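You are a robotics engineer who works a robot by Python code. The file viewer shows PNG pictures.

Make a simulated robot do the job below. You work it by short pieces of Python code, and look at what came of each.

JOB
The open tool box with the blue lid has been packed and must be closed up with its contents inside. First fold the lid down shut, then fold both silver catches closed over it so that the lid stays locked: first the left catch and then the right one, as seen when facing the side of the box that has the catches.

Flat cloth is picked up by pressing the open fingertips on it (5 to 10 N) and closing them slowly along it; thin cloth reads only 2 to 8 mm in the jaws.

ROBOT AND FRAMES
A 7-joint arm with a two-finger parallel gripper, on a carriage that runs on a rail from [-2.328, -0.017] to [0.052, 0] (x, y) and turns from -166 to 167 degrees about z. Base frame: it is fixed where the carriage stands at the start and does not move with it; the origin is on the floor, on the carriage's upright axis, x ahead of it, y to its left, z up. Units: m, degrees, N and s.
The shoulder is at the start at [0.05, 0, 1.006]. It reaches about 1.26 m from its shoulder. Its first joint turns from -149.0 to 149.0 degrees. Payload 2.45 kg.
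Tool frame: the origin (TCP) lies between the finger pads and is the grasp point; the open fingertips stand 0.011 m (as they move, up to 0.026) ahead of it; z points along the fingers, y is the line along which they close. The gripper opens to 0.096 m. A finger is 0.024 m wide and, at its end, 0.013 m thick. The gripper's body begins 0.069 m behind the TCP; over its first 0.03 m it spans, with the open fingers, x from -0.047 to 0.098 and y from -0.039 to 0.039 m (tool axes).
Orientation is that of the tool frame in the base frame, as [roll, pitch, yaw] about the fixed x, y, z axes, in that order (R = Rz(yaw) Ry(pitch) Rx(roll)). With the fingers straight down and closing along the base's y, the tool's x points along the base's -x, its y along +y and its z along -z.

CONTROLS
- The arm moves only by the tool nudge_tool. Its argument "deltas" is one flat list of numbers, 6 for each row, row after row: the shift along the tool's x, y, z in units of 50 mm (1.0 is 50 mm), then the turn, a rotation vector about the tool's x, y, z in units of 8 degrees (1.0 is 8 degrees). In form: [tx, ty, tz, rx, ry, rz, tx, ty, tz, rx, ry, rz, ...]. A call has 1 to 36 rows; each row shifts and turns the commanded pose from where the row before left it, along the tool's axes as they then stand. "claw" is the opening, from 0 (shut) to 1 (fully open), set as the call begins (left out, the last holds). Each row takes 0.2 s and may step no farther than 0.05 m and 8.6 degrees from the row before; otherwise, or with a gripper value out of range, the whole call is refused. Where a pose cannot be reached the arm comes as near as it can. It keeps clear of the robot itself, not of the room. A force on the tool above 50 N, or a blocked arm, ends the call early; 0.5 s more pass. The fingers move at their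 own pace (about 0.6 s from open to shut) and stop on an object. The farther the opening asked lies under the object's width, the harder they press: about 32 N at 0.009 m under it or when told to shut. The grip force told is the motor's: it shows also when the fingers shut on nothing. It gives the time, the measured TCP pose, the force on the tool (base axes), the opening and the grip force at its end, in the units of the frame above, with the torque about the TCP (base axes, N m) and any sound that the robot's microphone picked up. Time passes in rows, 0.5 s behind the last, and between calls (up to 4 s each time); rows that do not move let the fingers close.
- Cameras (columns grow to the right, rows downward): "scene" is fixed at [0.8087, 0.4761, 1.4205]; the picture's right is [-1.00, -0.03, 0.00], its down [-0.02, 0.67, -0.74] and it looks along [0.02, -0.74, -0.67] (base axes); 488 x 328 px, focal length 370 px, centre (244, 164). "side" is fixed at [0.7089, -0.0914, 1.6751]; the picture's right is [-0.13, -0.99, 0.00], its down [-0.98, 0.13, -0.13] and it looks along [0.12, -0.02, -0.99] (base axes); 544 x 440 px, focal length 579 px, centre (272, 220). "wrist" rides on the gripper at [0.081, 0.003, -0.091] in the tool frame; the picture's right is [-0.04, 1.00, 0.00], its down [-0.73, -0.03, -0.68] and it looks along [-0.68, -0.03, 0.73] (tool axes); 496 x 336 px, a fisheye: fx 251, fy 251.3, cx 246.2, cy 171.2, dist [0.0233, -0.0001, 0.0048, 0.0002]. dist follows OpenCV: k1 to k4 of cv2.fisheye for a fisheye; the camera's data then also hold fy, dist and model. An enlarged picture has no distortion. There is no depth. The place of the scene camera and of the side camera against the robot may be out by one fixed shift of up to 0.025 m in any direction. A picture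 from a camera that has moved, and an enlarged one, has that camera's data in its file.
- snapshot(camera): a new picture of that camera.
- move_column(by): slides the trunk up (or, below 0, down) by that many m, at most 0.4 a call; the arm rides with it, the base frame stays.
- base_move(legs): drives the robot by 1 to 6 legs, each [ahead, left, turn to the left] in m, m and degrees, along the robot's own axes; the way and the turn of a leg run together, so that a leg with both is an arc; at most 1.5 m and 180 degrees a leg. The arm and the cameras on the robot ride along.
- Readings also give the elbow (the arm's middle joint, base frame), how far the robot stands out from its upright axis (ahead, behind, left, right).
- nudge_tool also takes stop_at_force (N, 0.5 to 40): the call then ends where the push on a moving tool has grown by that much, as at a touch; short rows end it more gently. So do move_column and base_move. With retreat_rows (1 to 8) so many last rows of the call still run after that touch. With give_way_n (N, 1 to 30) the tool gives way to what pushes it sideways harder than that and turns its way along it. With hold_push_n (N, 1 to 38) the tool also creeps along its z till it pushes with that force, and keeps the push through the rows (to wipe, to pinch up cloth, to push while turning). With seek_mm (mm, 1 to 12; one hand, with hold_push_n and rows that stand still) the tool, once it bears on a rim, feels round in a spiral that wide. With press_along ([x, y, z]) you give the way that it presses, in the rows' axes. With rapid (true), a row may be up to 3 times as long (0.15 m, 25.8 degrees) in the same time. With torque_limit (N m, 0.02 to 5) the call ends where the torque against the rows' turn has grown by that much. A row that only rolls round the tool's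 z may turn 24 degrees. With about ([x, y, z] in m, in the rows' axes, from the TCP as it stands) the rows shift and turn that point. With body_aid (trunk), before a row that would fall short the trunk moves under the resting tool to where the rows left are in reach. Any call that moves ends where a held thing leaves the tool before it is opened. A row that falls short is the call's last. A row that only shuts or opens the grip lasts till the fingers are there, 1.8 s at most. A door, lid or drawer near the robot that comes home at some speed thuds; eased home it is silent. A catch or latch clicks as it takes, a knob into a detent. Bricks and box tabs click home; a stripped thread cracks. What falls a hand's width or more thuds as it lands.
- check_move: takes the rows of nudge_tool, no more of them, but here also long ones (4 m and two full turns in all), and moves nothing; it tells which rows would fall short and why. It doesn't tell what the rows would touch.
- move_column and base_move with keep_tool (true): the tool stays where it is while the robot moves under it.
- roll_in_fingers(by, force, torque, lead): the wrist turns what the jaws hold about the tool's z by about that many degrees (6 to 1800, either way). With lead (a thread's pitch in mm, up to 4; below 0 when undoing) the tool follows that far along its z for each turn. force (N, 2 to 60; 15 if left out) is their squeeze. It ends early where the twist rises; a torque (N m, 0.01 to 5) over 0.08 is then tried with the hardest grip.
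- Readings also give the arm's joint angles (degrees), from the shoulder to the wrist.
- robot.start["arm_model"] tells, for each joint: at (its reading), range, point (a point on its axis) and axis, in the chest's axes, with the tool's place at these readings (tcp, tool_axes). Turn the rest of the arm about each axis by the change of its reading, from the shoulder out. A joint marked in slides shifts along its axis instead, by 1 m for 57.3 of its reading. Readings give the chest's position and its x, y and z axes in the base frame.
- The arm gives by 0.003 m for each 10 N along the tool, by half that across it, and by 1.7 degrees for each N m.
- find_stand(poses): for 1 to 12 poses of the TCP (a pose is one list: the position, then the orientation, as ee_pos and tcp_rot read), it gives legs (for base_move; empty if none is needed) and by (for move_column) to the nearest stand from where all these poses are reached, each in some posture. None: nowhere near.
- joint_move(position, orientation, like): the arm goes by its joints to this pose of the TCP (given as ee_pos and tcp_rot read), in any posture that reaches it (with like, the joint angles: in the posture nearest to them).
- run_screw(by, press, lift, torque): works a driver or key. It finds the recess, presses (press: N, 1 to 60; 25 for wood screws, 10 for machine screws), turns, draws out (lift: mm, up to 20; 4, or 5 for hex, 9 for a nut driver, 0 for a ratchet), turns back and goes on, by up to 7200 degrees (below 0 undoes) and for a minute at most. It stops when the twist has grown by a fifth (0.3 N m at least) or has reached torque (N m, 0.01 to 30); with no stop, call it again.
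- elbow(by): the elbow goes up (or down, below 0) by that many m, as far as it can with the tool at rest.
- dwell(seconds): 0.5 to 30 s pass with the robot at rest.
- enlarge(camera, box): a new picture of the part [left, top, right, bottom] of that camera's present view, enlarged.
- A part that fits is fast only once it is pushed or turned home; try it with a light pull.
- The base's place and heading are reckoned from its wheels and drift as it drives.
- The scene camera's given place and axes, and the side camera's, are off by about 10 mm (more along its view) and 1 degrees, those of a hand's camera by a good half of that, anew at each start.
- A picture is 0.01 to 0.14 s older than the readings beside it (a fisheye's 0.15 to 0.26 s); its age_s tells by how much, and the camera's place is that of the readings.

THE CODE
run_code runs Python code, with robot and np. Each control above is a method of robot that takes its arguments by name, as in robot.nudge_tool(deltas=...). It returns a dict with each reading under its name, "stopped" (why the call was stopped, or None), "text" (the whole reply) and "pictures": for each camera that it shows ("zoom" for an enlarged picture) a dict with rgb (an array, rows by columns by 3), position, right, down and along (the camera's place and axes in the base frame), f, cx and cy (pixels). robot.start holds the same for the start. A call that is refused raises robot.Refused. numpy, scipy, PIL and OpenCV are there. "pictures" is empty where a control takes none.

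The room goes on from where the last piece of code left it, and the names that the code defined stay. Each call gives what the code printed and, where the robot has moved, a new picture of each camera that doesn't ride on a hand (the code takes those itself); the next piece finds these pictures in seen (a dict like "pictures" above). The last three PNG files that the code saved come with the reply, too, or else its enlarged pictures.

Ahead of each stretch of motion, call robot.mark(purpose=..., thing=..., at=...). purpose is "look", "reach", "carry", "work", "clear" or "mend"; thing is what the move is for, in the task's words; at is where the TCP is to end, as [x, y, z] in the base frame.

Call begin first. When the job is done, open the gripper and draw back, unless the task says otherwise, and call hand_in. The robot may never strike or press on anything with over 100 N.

Request:
begin()

```text
The code runs in /workdir/runs/start0.
time_s: 0.0
ee_pos: [0.5857, -0.305, 1.0252]
tcp_rot: [-180.0, 0.0, -180.0]
wrist_force: [-0.7, -0.7, -0.2]
moment: [-0.03, 0.0, -0.01]
opening: 0.0961
gripper_force: 0.1
joint angles: [29.7, 111.0, 5.7, 5.7, 0.0, -111.0, -29.7]
elbow: [0.5041, -0.2592, 1.2078]
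trunk travel left (down, up): [-0.511, 0.199]
robot x, y, heading: [-0.0012, -0.0009, -0.2]
stands out: [0.635, 2.539, 0.297, 0.375]
chest position: [0.0001, 0.0003, 1.0063]
chest axes: [[1.0, 0.0, 0.0], [0.0, 1.0, 0.0], [0.0, 0.0, 1.0]]
at 0 s; pictures: scene, side
```

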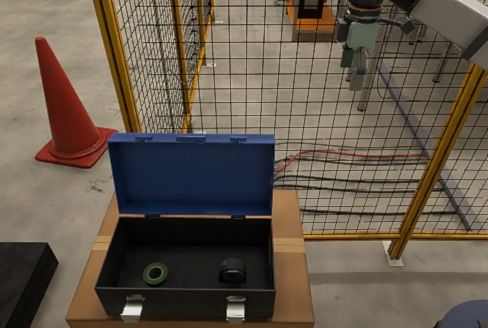

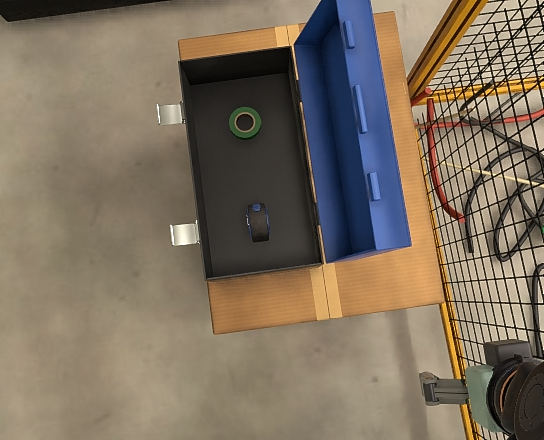

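```python
from PIL import Image
import json
s=robot.start
for k,v in s.items():
    if k!='pictures': print(k, v)
for c,p in s['pictures'].items():
    print(c,{k:(v if k!='rgb' else v.shape) for k,v in p.items()})
def sv(p,name,k=1):
    im=Image.fromarray(np.asarray(p['rgb']).astype(np.uint8))
    if k!=1: im=im.resize((int(im.width*k),int(im.height*k)),Image.LANCZOS)
    im.save(name)
z1=robot.enlarge(camera='scene',box=[70,120,320,328])['pictures']['zoom']
z2=robot.enlarge(camera='side',box=[140,0,440,300])['pictures']['zoom']
w=robot.snapshot(camera='wrist')['pictures']
print(w.keys())
for p in (z1,z2,w['wrist']): print({k:(v if k!='rgb' else v.shape) for k,v in p.items()})
sv(z1,'z1.png');sv(z2,'z2.png');sv(w['wrist'],'w.png',2)
```

```text
stopped None
text time_s: 0.0
ee_pos: [0.5857, -0.305, 1.0252]
tcp_rot: [-180.0, 0.0, -180.0]
wrist_force: [-0.7, -0.7, -0.2]
moment: [-0.03, 0.0, -0.01]
opening: 0.0961
gripper_force: 0.1
joint angles: [29.7, 111.0, 5.7, 5.7, 0.0, -111.0, -29.7]
elbow: [0.5041, -0.2592, 1.2078]
trunk travel left (down, up): [-0.511, 0.199]
robot x, y, heading: [-0.0012, -0.0009, -0.2]
stands out: [0.635, 2.539, 0.297, 0.375]
chest position: [0.0001, 0.0003, 1.0063]
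chest axes: [[1.0, 0.0, 0.0], [0.0, 1.0, 0.0], [0.0, 0.0, 1.0]]
time_s 0.0
ee_pos [0.5857, -0.305, 1.0252]
tcp_rot [-180.0, 0.0, -180.0]
wrist_force [-0.7, -0.7, -0.2]
moment [-0.03, 0.0, -0.01]
opening 0.0961
gripper_force 0.1
joint angles [29.7, 111.0, 5.7, 5.7, 0.0, -111.0, -29.7]
elbow [0.5041, -0.2592, 1.2078]
trunk travel left (down, up) [-0.511, 0.199]
robot x, y, heading [-0.0012, -0.0009, -0.2]
stands out [0.635, 2.539, 0.297, 0.375]
chest position [0.0001, 0.0003, 1.0063]
chest axes [[1.0, 0.0, 0.0], [0.0, 1.0, 0.0], [0.0, 0.0, 1.0]]
arm_model {'at': [29.73, 110.97, 5.71, 5.71, 0.0, -110.97, -29.73], 'range': [[-147.0, 147.0], [38.0, 138.0], [0.0, 17.0], [0.0, 17.0], [-164.0, 164.0], [-115.0, 115.0], [-172.0, 172.0]], 'point': [[0.05, 0.0, -0.13], [0.05, 0.0, 0.0], [0.4065, -0.2036, 0.1574], [0.5035, -0.259, 0.2002], [0.5035, -0.259, 0.2002], [0.5846, -0.3053, 0.236], [0.5846, -0.3053, 0.171]], 'axis': [[0.0, 0.0, -1.0], [-0.4959, -0.8684, 0.0], [0.8109, -0.463, 0.3579], [0.8109, -0.463, 0.3579], [0.8109, -0.463, 0.3579], [-0.4959, -0.8684, 0.0001], [0.0, -0.0001, -1.0]], 'slides': [False, False, True, True, False, False, False], 'tcp': [0.5846, -0.3053, 0.0194], 'tool_axes': [[-1.0, 0.0, 0.0], [0.0, 1.0, -0.0001], [0.0, -0.0001, -1.0]]}
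scene {'position': array([0.8087, 0.4761, 1.4205]), 'right': array([-0.9996, -0.0299,  0.    ]), 'down': array([-0.02  ,  0.6683, -0.7436]), 'along': array([ 0.0223, -0.7433, -0.6686]), 'f': 369.7, 'cx': 244.0, 'cy': 164.0, 'age_s': 0.121, 'rgb': (328, 488, 3)}
wrist {'position': array([ 0.5028, -0.3014,  1.1169]), 'right': array([ 0.0406,  0.9992, -0.0012]), 'down': array([ 0.7336, -0.029 ,  0.679 ]), 'along': array([ 0.6784, -0.0285, -0.7342]), 'f': 251.0, 'cx': 246.2, 'cy': 171.2, 'fy': 251.3, 'dist': array([ 0.0233, -0.0001,  0.0048,  0.0002]), 'model': 'fisheye', 'age_s': 0.204, 'rgb': (336, 496, 3)}
side {'position': array([ 0.7089, -0.0914,  1.6751]), 'right': array([-0.1308, -0.9914,  0.    ]), 'down': array([-0.9836,  0.1298, -0.1255]), 'along': array([ 0.1244, -0.0164, -0.9921]), 'f': 578.9, 'cx': 272.0, 'cy': 220.0, 'age_s': 0.128, 'rgb': (440, 544, 3)}
dict_keys(['wrist'])
{'position': array([0.8087, 0.4761, 1.4205]), 'right': array([-0.9996, -0.0299,  0.    ]), 'down': array([-0.02  ,  0.6683, -0.7436]), 'along': array([ 0.0223, -0.7433, -0.6686]), 'f': 583.0, 'cx': 321.3, 'cy': 69.4, 'age_s': 0.121, 'rgb': (328, 488, 3)}
{'position': array([ 0.7089, -0.0914,  1.6751]), 'right': array([-0.1308, -0.9914,  0.    ]), 'down': array([-0.9836,  0.1298, -0.1255]), 'along': array([ 0.1244, -0.0164, -0.9921]), 'f': 849.1, 'cx': 245.6, 'cy': 322.7, 'age_s': 0.128, 'rgb': (440, 544, 3)}
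{'position': array([ 0.5028, -0.3014,  1.1169]), 'right': array([ 0.0406,  0.9992, -0.0012]), 'down': array([ 0.7336, -0.029 ,  0.679 ]), 'along': array([ 0.6784, -0.0285, -0.7342]), 'f': 251.0, 'cx': 246.2, 'cy': 171.2, 'fy': 251.3, 'dist': array([ 0.0233, -0.0001,  0.0048,  0.0002]), 'model': 'fisheye', 'age_s': 0.204, 'rgb': (336, 496, 3)}
at 0 s; pictures: z1.png, z2.png, w.png
```

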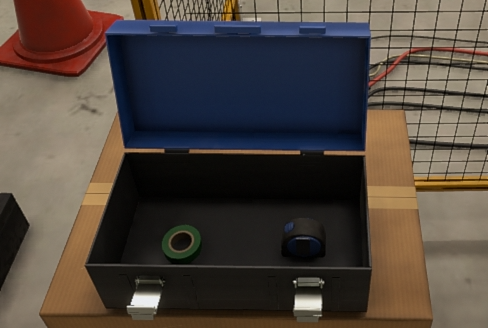

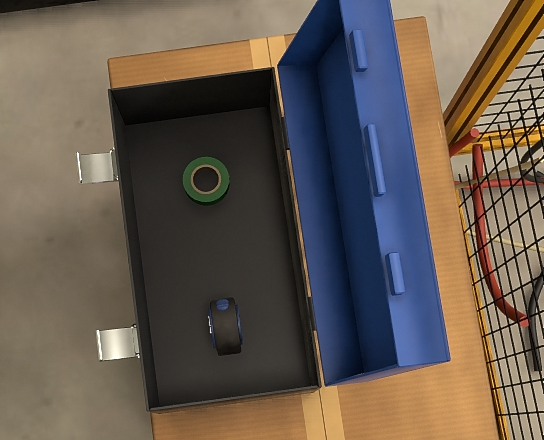

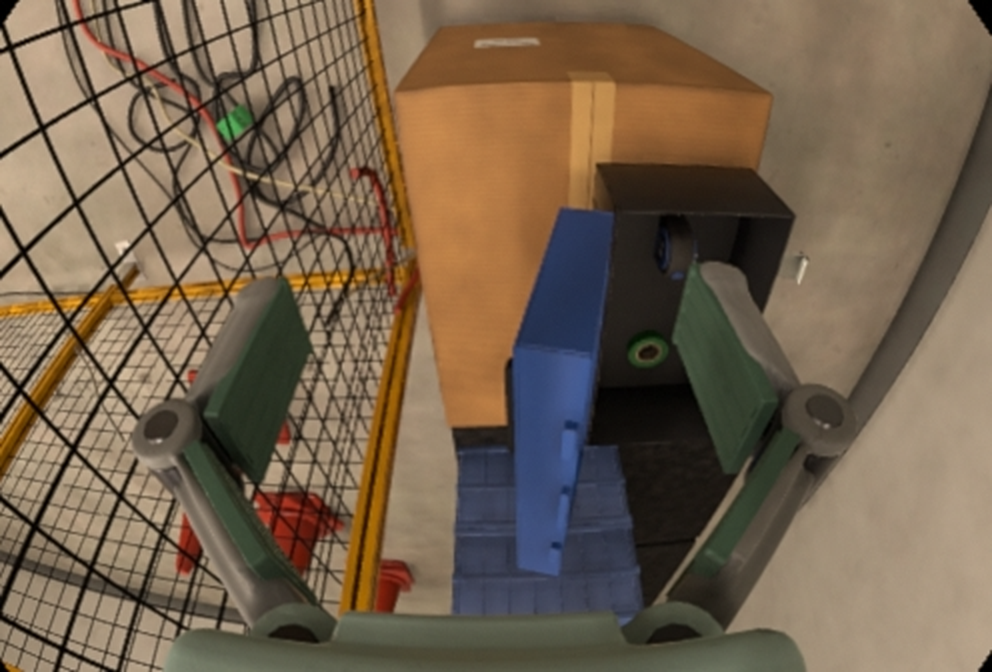

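```python
Z={}
def zoom(cam,box,name,k=2):
    p=robot.enlarge(camera=cam,box=box)['pictures']['zoom']; Z[name]=p; sv(p,name+'.png',k)
    print(name,p['f'],p['cx'],p['cy'],p['rgb'].shape); return p
zoom('scene',[105,280,171,324],'sL')
zoom('scene',[205,282,271,326],'sR')
zoom('side',[150,205,224,265],'tR')
```

```text
sL 2733.5 1027.8 -856.4 (328, 488, 3)
sR 2733.5 288.4 -871.2 (328, 488, 3)
tR 4245.5 895.3 110.0 (440, 544, 3)
at 0 s; pictures: sL.png, sR.png, tR.png
```

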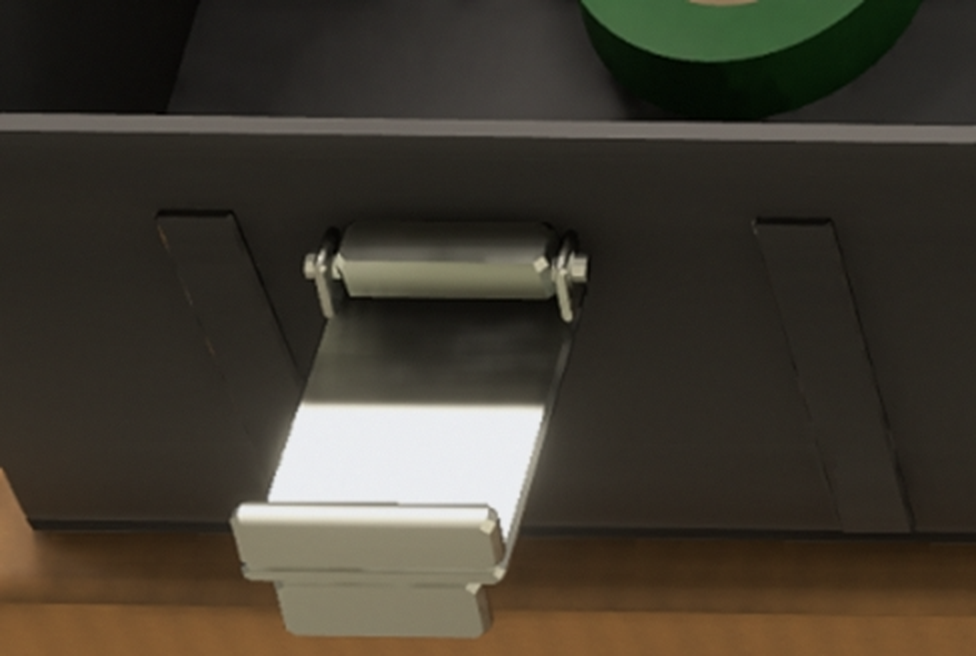

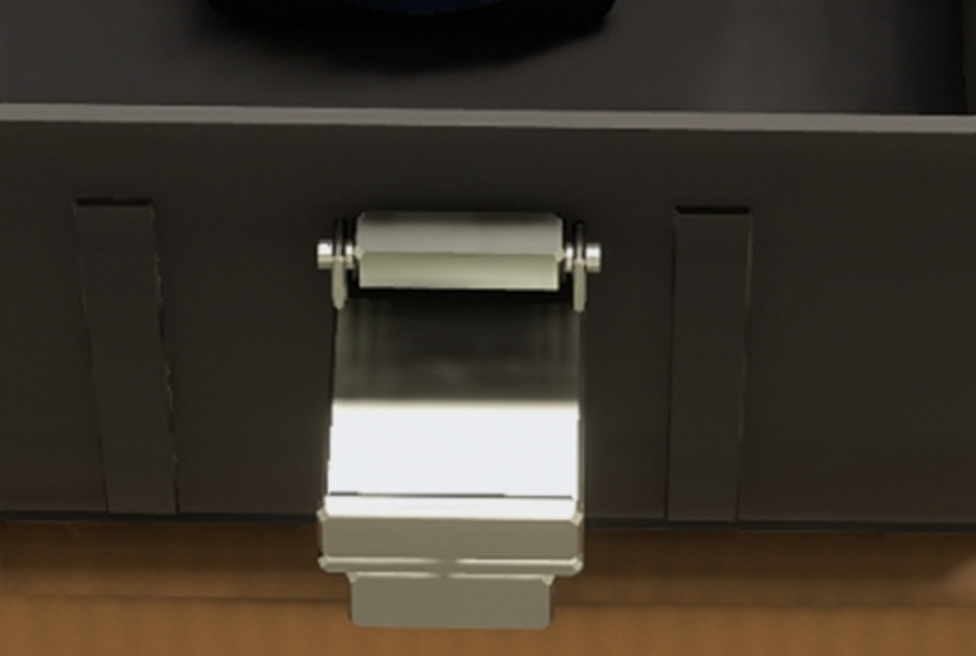

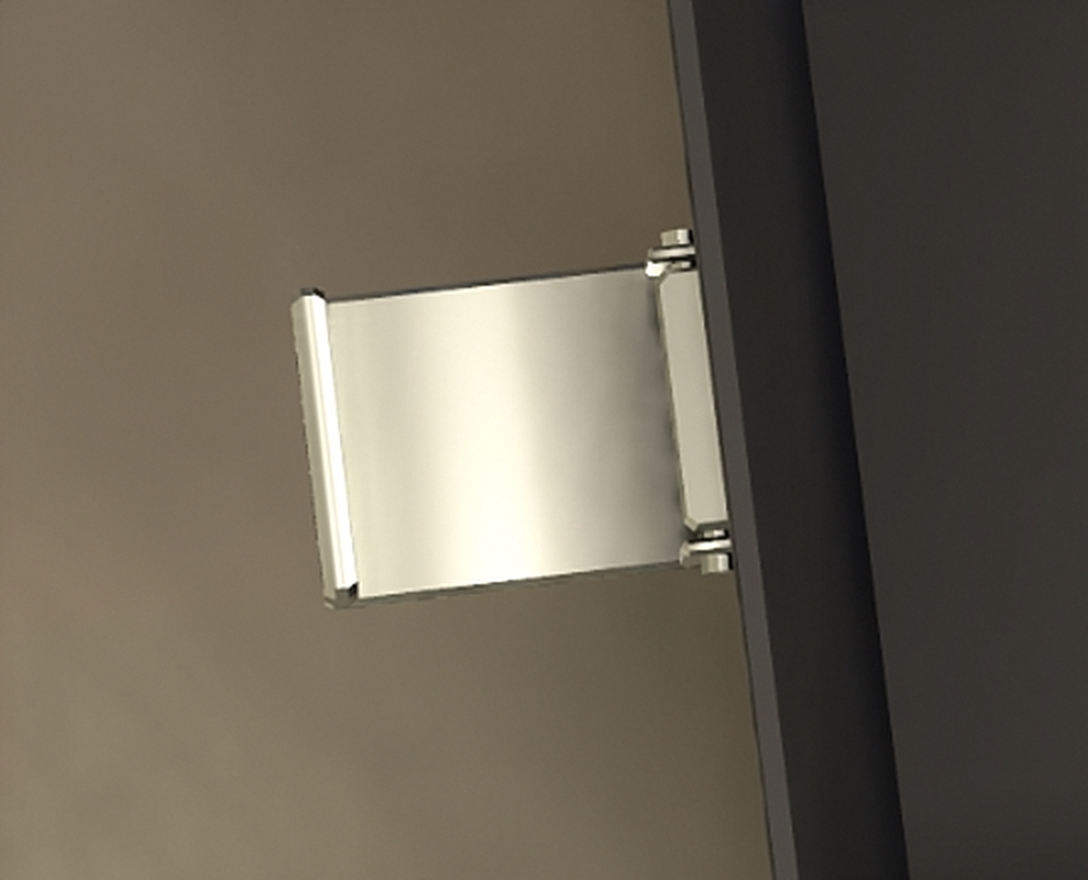

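```python
zoom('wrist',[250,60,430,190],'w1')
print({k:v for k,v in Z['w1'].items() if k!='rgb'})
zoom('side',[140,85,214,145],'tL')
zoom('wrist',[370,105,430,155],'w2')
```

```text
w1 527.5 -8.2 376.1 (496, 496, 3)
{'position': array([ 0.5028, -0.3014,  1.1169]), 'right': array([ 0.0406,  0.9992, -0.0012]), 'down': array([ 0.7336, -0.029 ,  0.679 ]), 'along': array([ 0.6784, -0.0285, -0.7342]), 'f': 527.5, 'cx': -8.2, 'cy': 376.1, 'age_s': 0.204}
tL 4245.5 968.7 990.0 (440, 544, 3)
w2 1332.4 -712.5 511.6 (496, 496, 3)
at 0 s; pictures: w1.png, tL.png, w2.png
```

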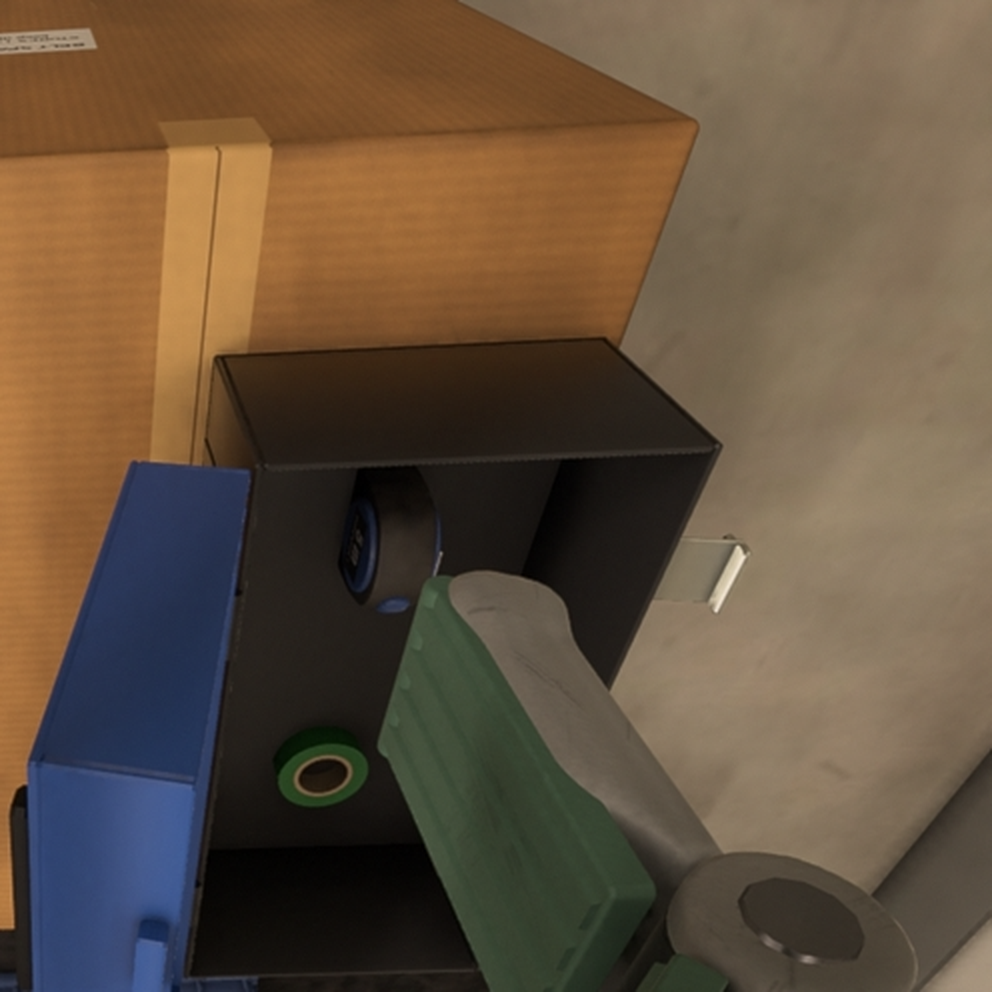

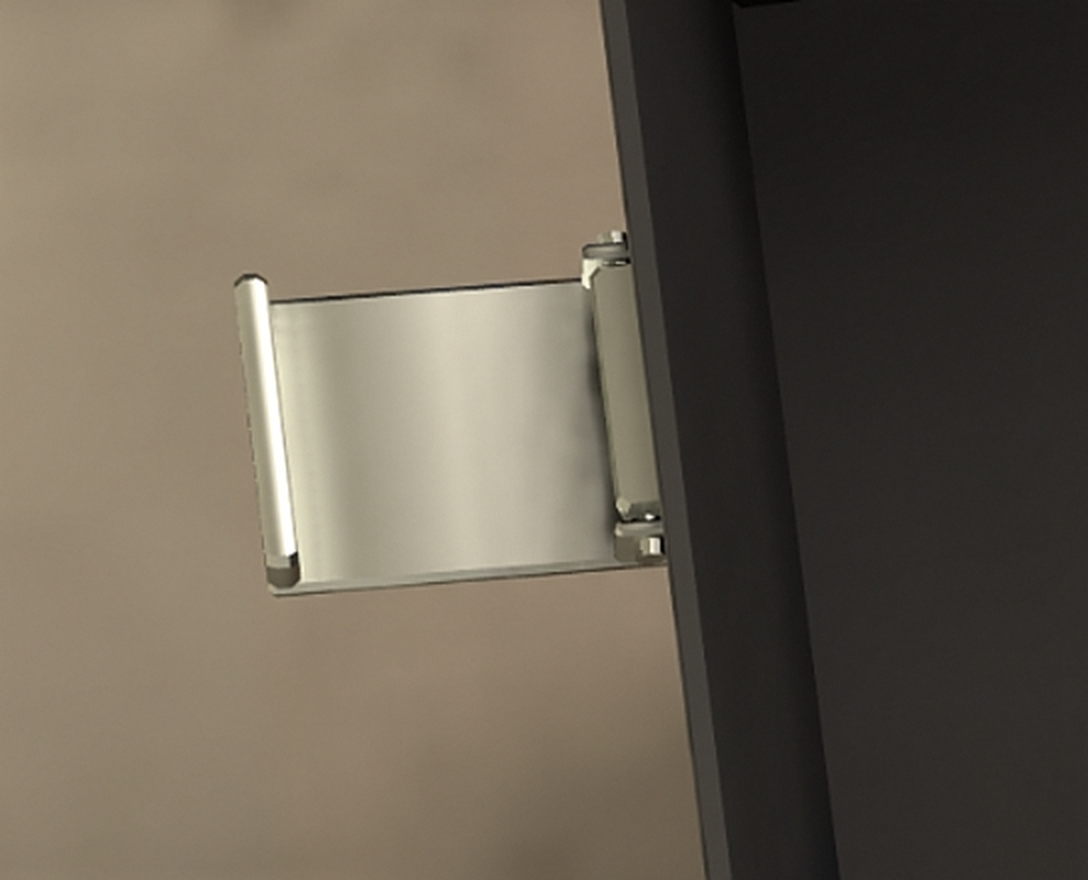

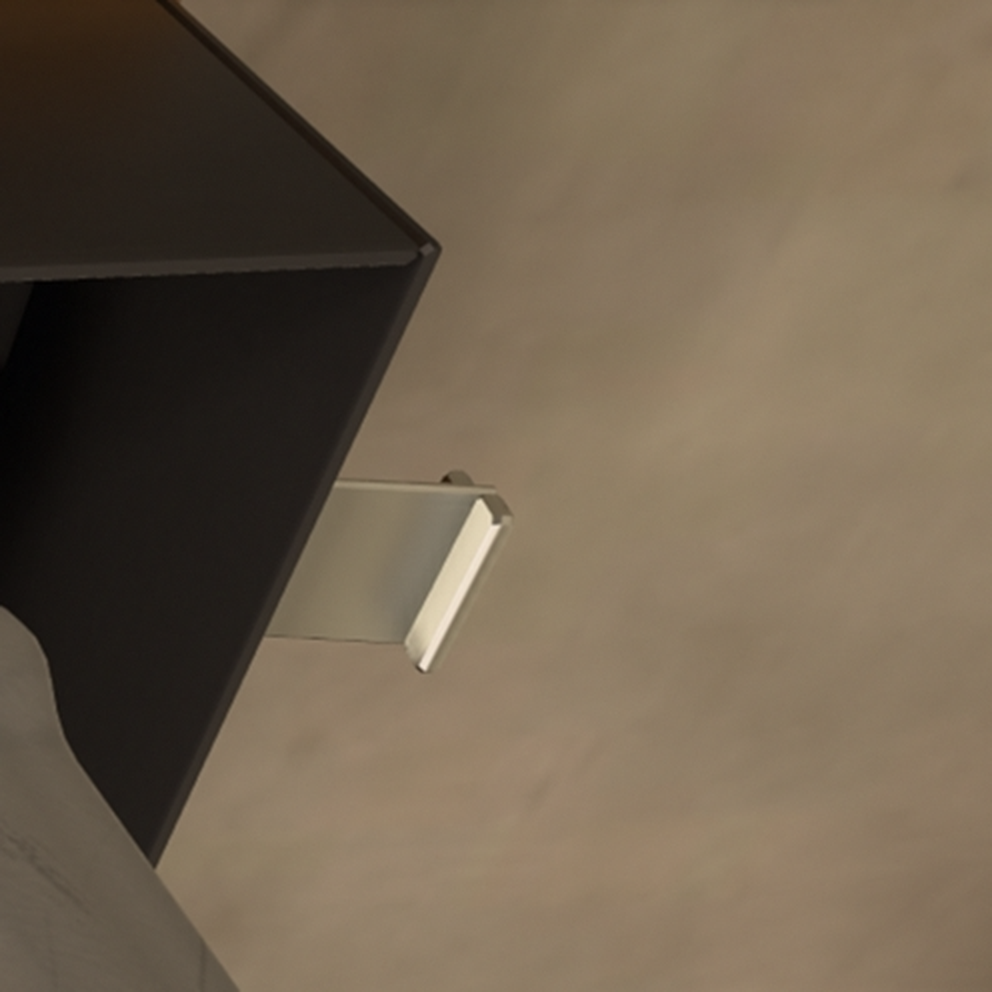

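```python
zoom('scene',[170,125,320,226],'s1')
zoom('scene',[170,225,320,326],'s2')
zoom('side',[280,150,440,280],'t1')
```

```text
s1 1200.6 240.8 126.7 (328, 488, 3)
s2 1200.6 240.8 -198.1 (328, 488, 3)
t1 1959.4 -25.8 236.9 (440, 544, 3)
at 0 s; pictures: s1.png, s2.png, t1.png
```

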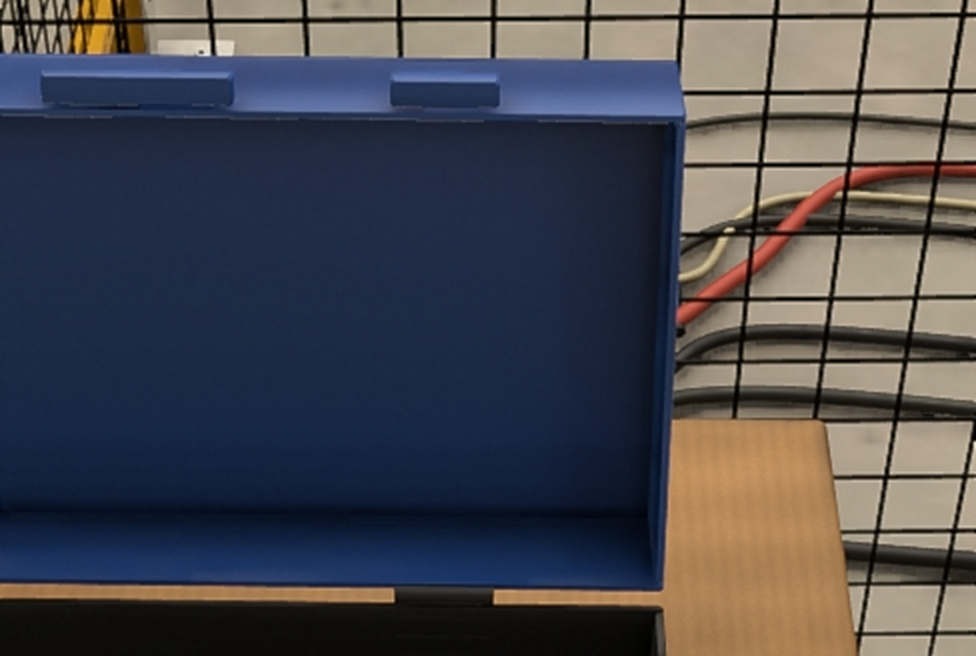

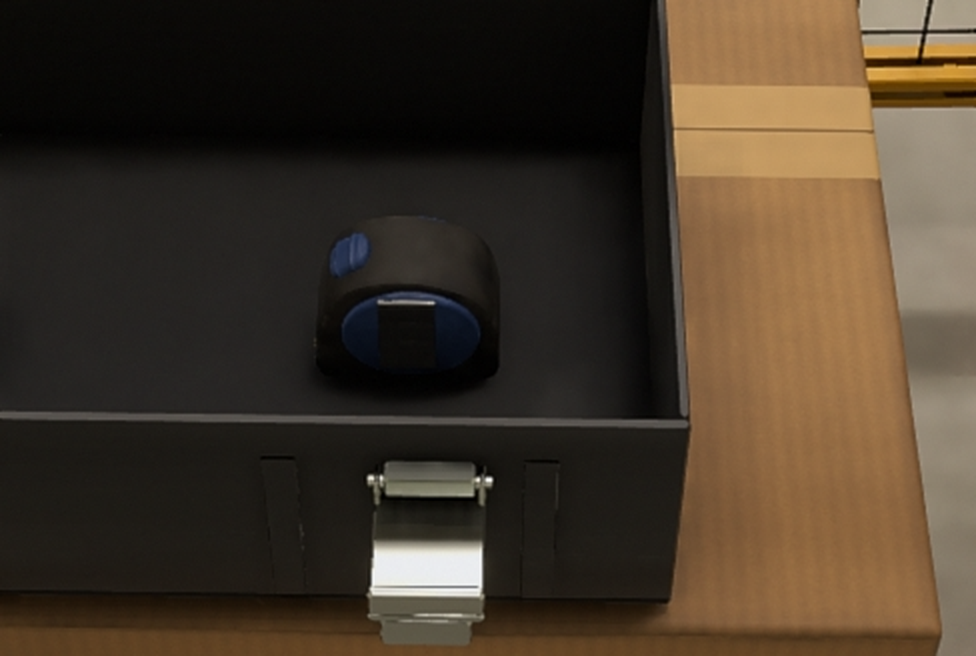

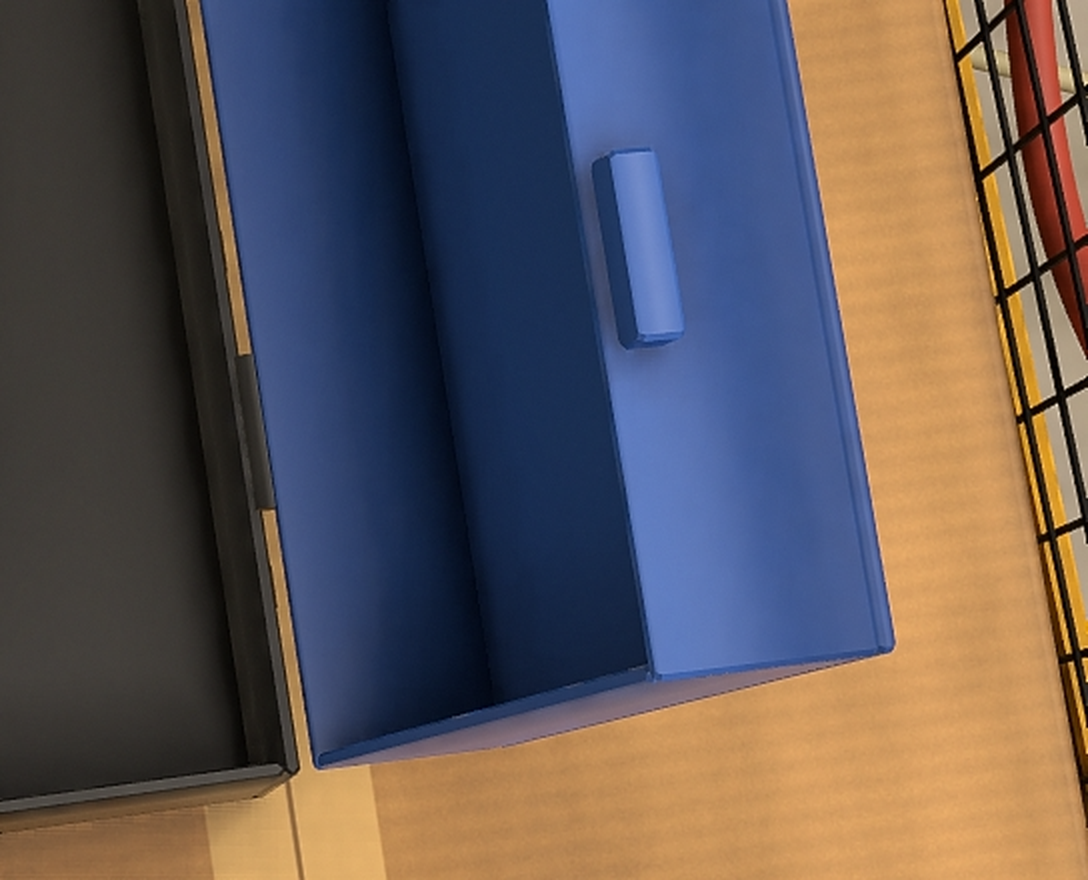

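```python
zoom('scene',[70,125,220,226],'s3')
zoom('scene',[60,225,210,326],'s4')
zoom('side',[190,220,350,350],'t2')
```

```text
s3 1200.6 565.5 126.7 (328, 488, 3)
s4 1200.6 598.0 -198.1 (328, 488, 3)
t2 1959.4 278.8 0.0 (440, 544, 3)
at 0 s; pictures: s3.png, s4.png, t2.png
```

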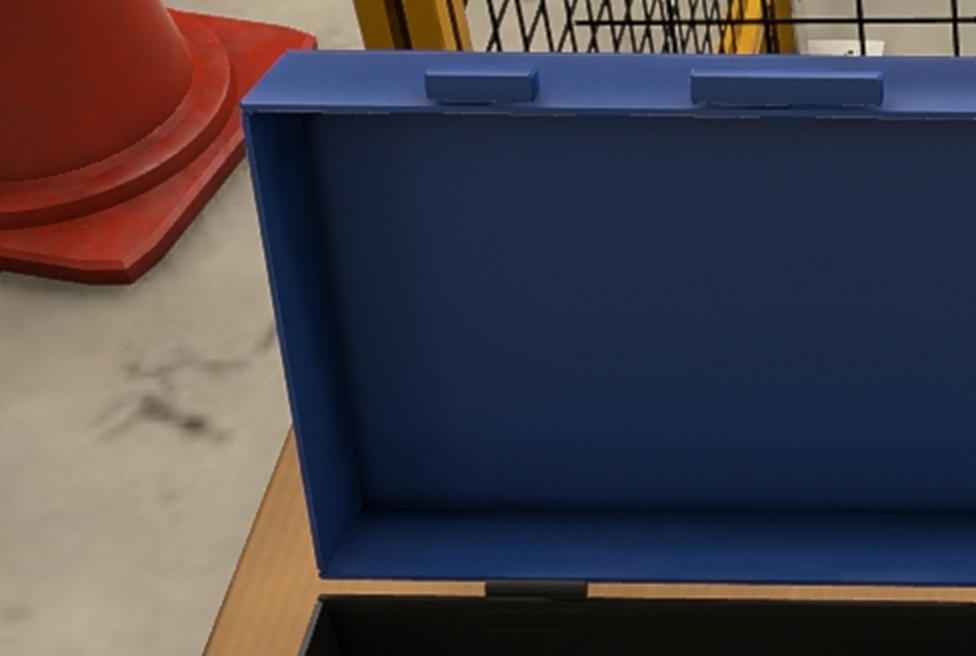

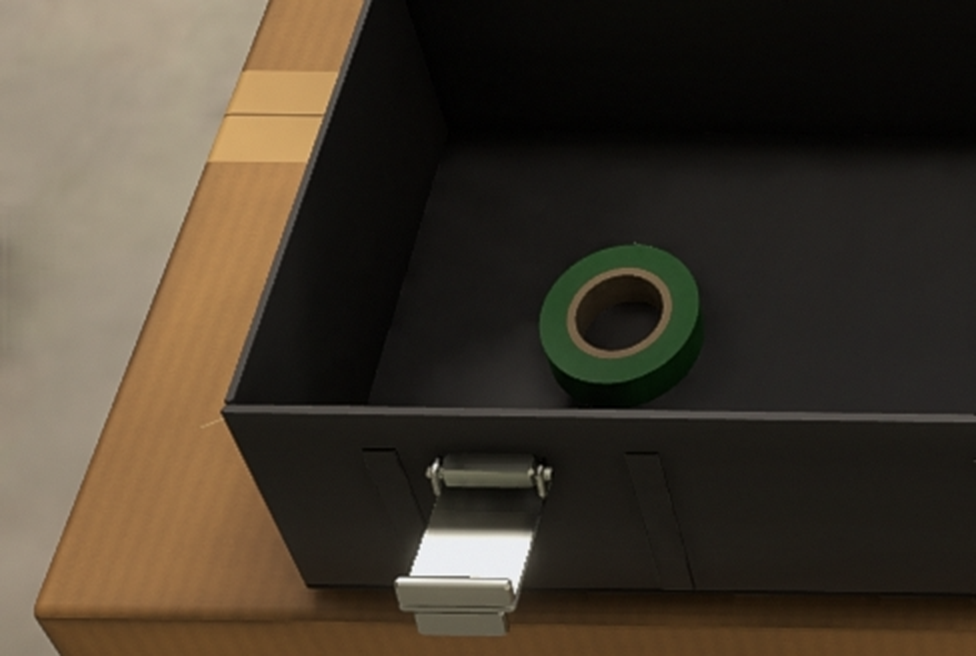

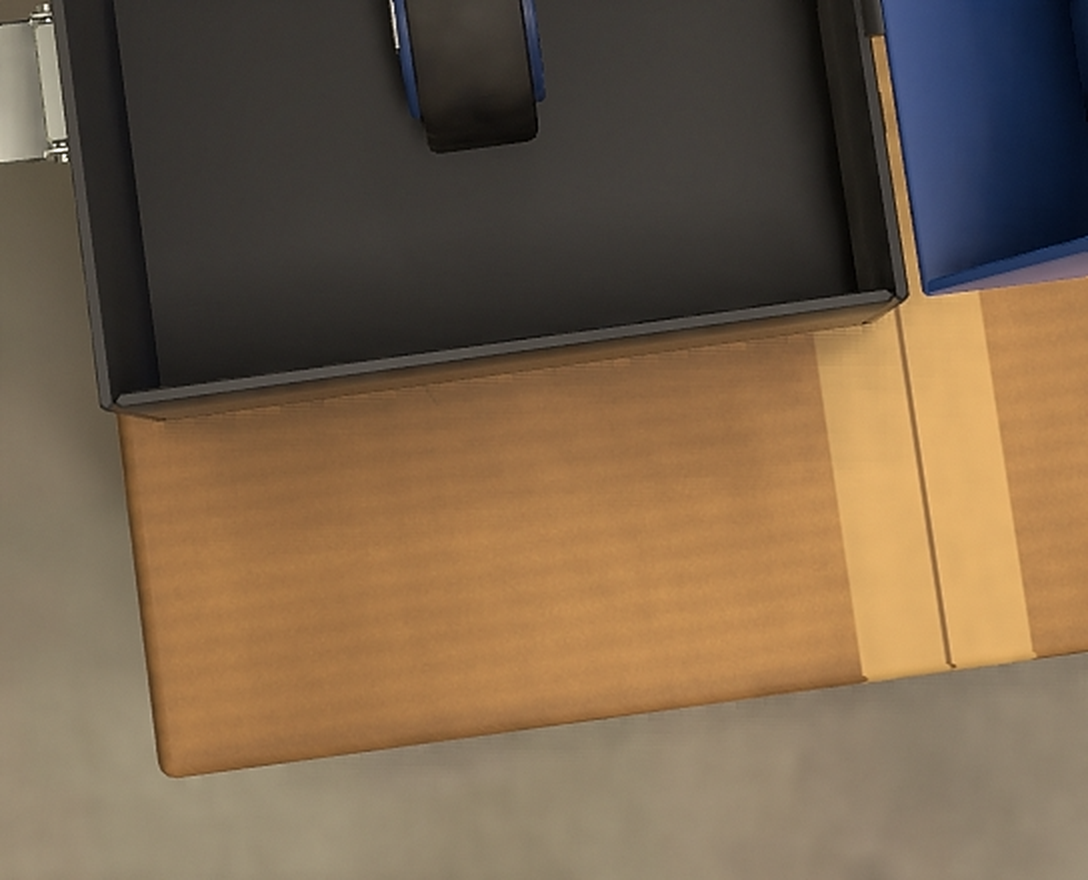

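```python
zoom('side',[160,0,320,130],'t3')
zoom('side',[280,0,440,130],'t4')
zoom('wrist',[215,160,345,295],'w3')
```

```text
t3 1959.4 380.3 744.6 (440, 544, 3)
t4 1959.4 -25.8 744.6 (440, 544, 3)
w3 812.5 119.8 38.0 (496, 496, 3)
at 0 s; pictures: t3.png, t4.png, w3.png
```

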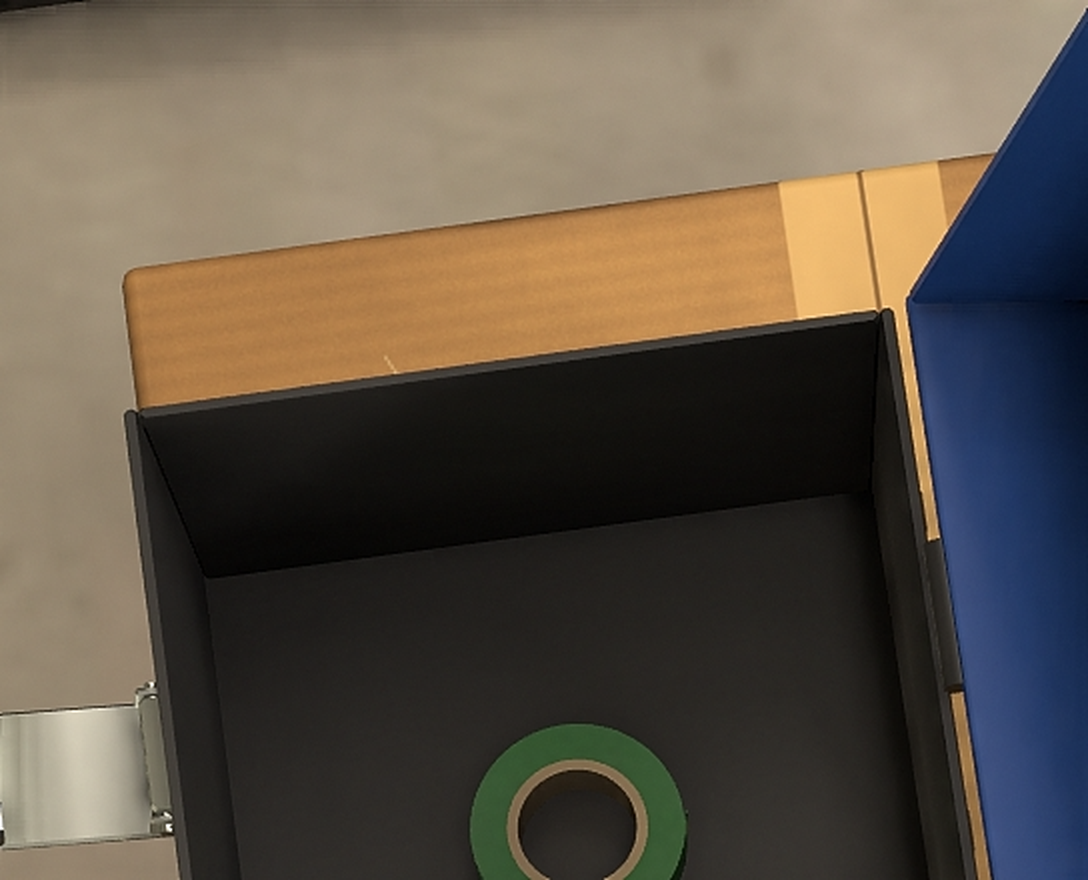

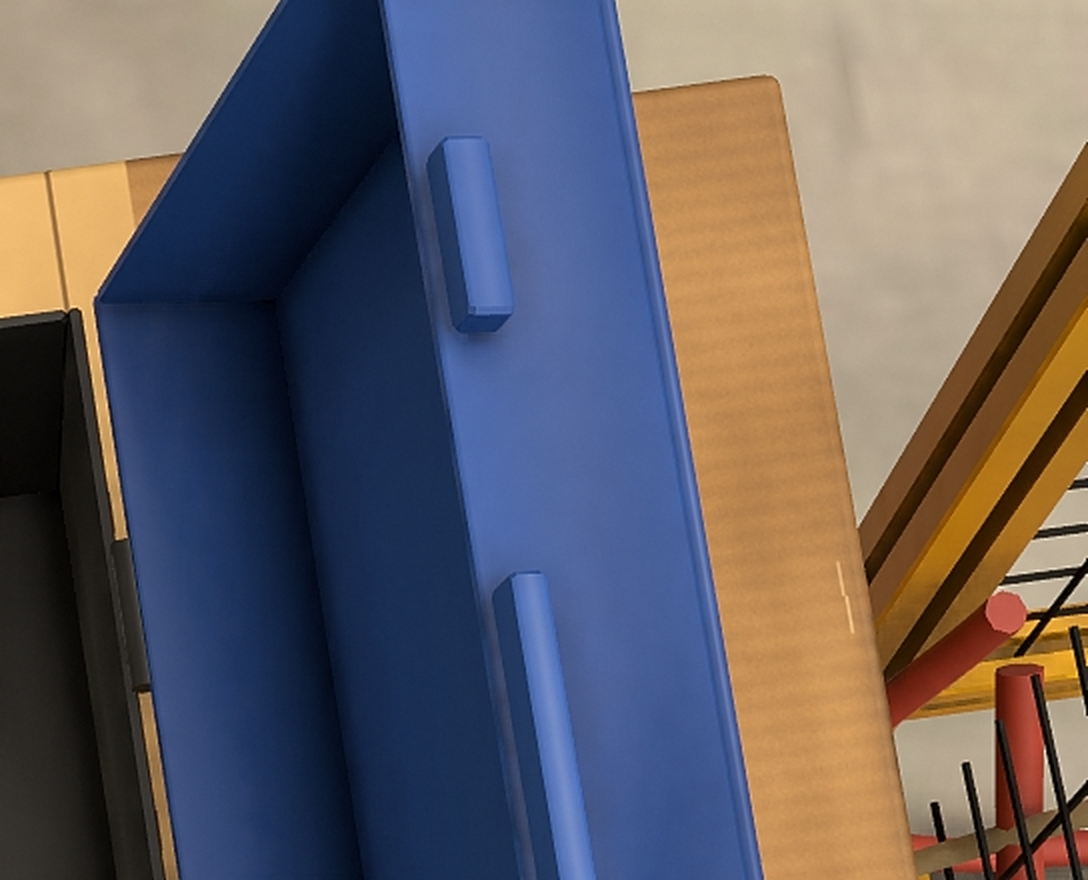

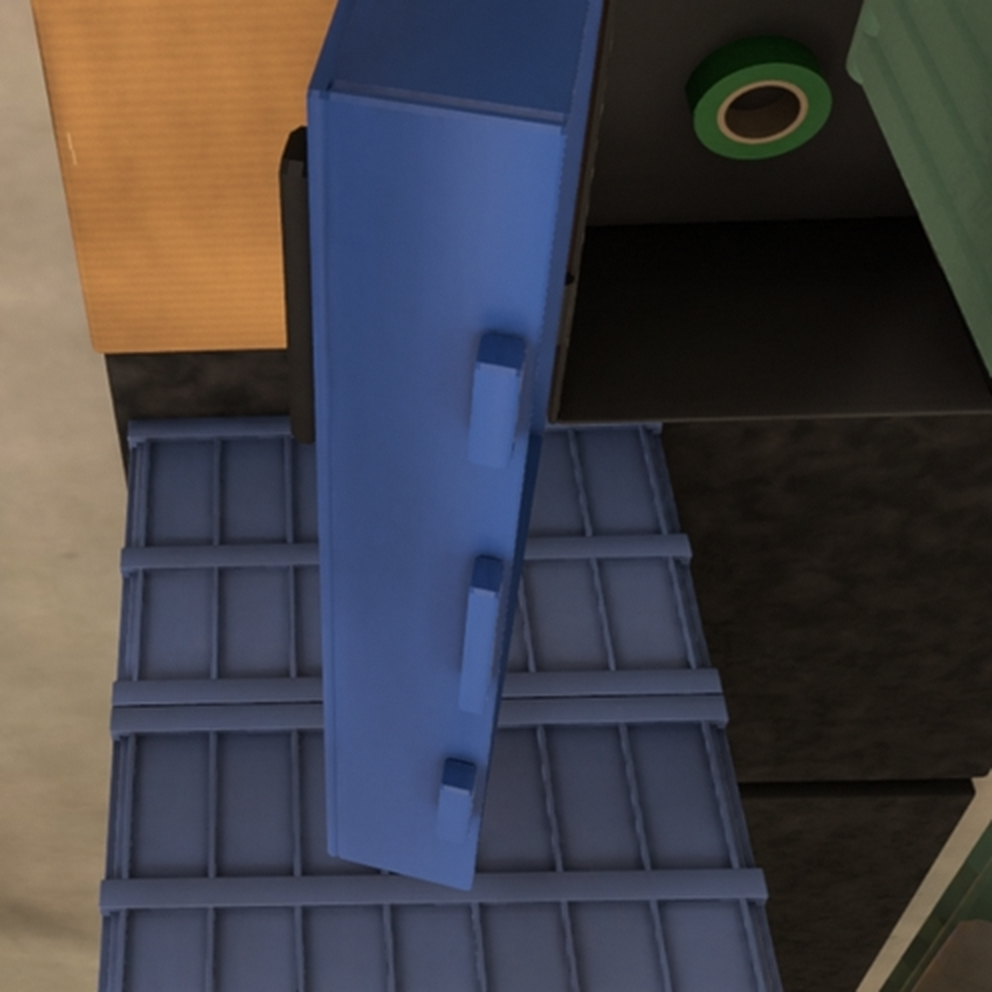

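```python
zoom('scene',[290,0,440,101],'sg')
zoom('side',[405,328,544,440],'tg')
zoom('wrist',[60,100,440,336],'wg')
```

```text
sg 1200.6 -149.0 532.6 (328, 488, 3)
tg 2265.7 -520.5 -421.0 (440, 544, 3)
wg 222.0 240.1 179.3 (496, 496, 3)
at 0 s; pictures: sg.png, tg.png, wg.png
```

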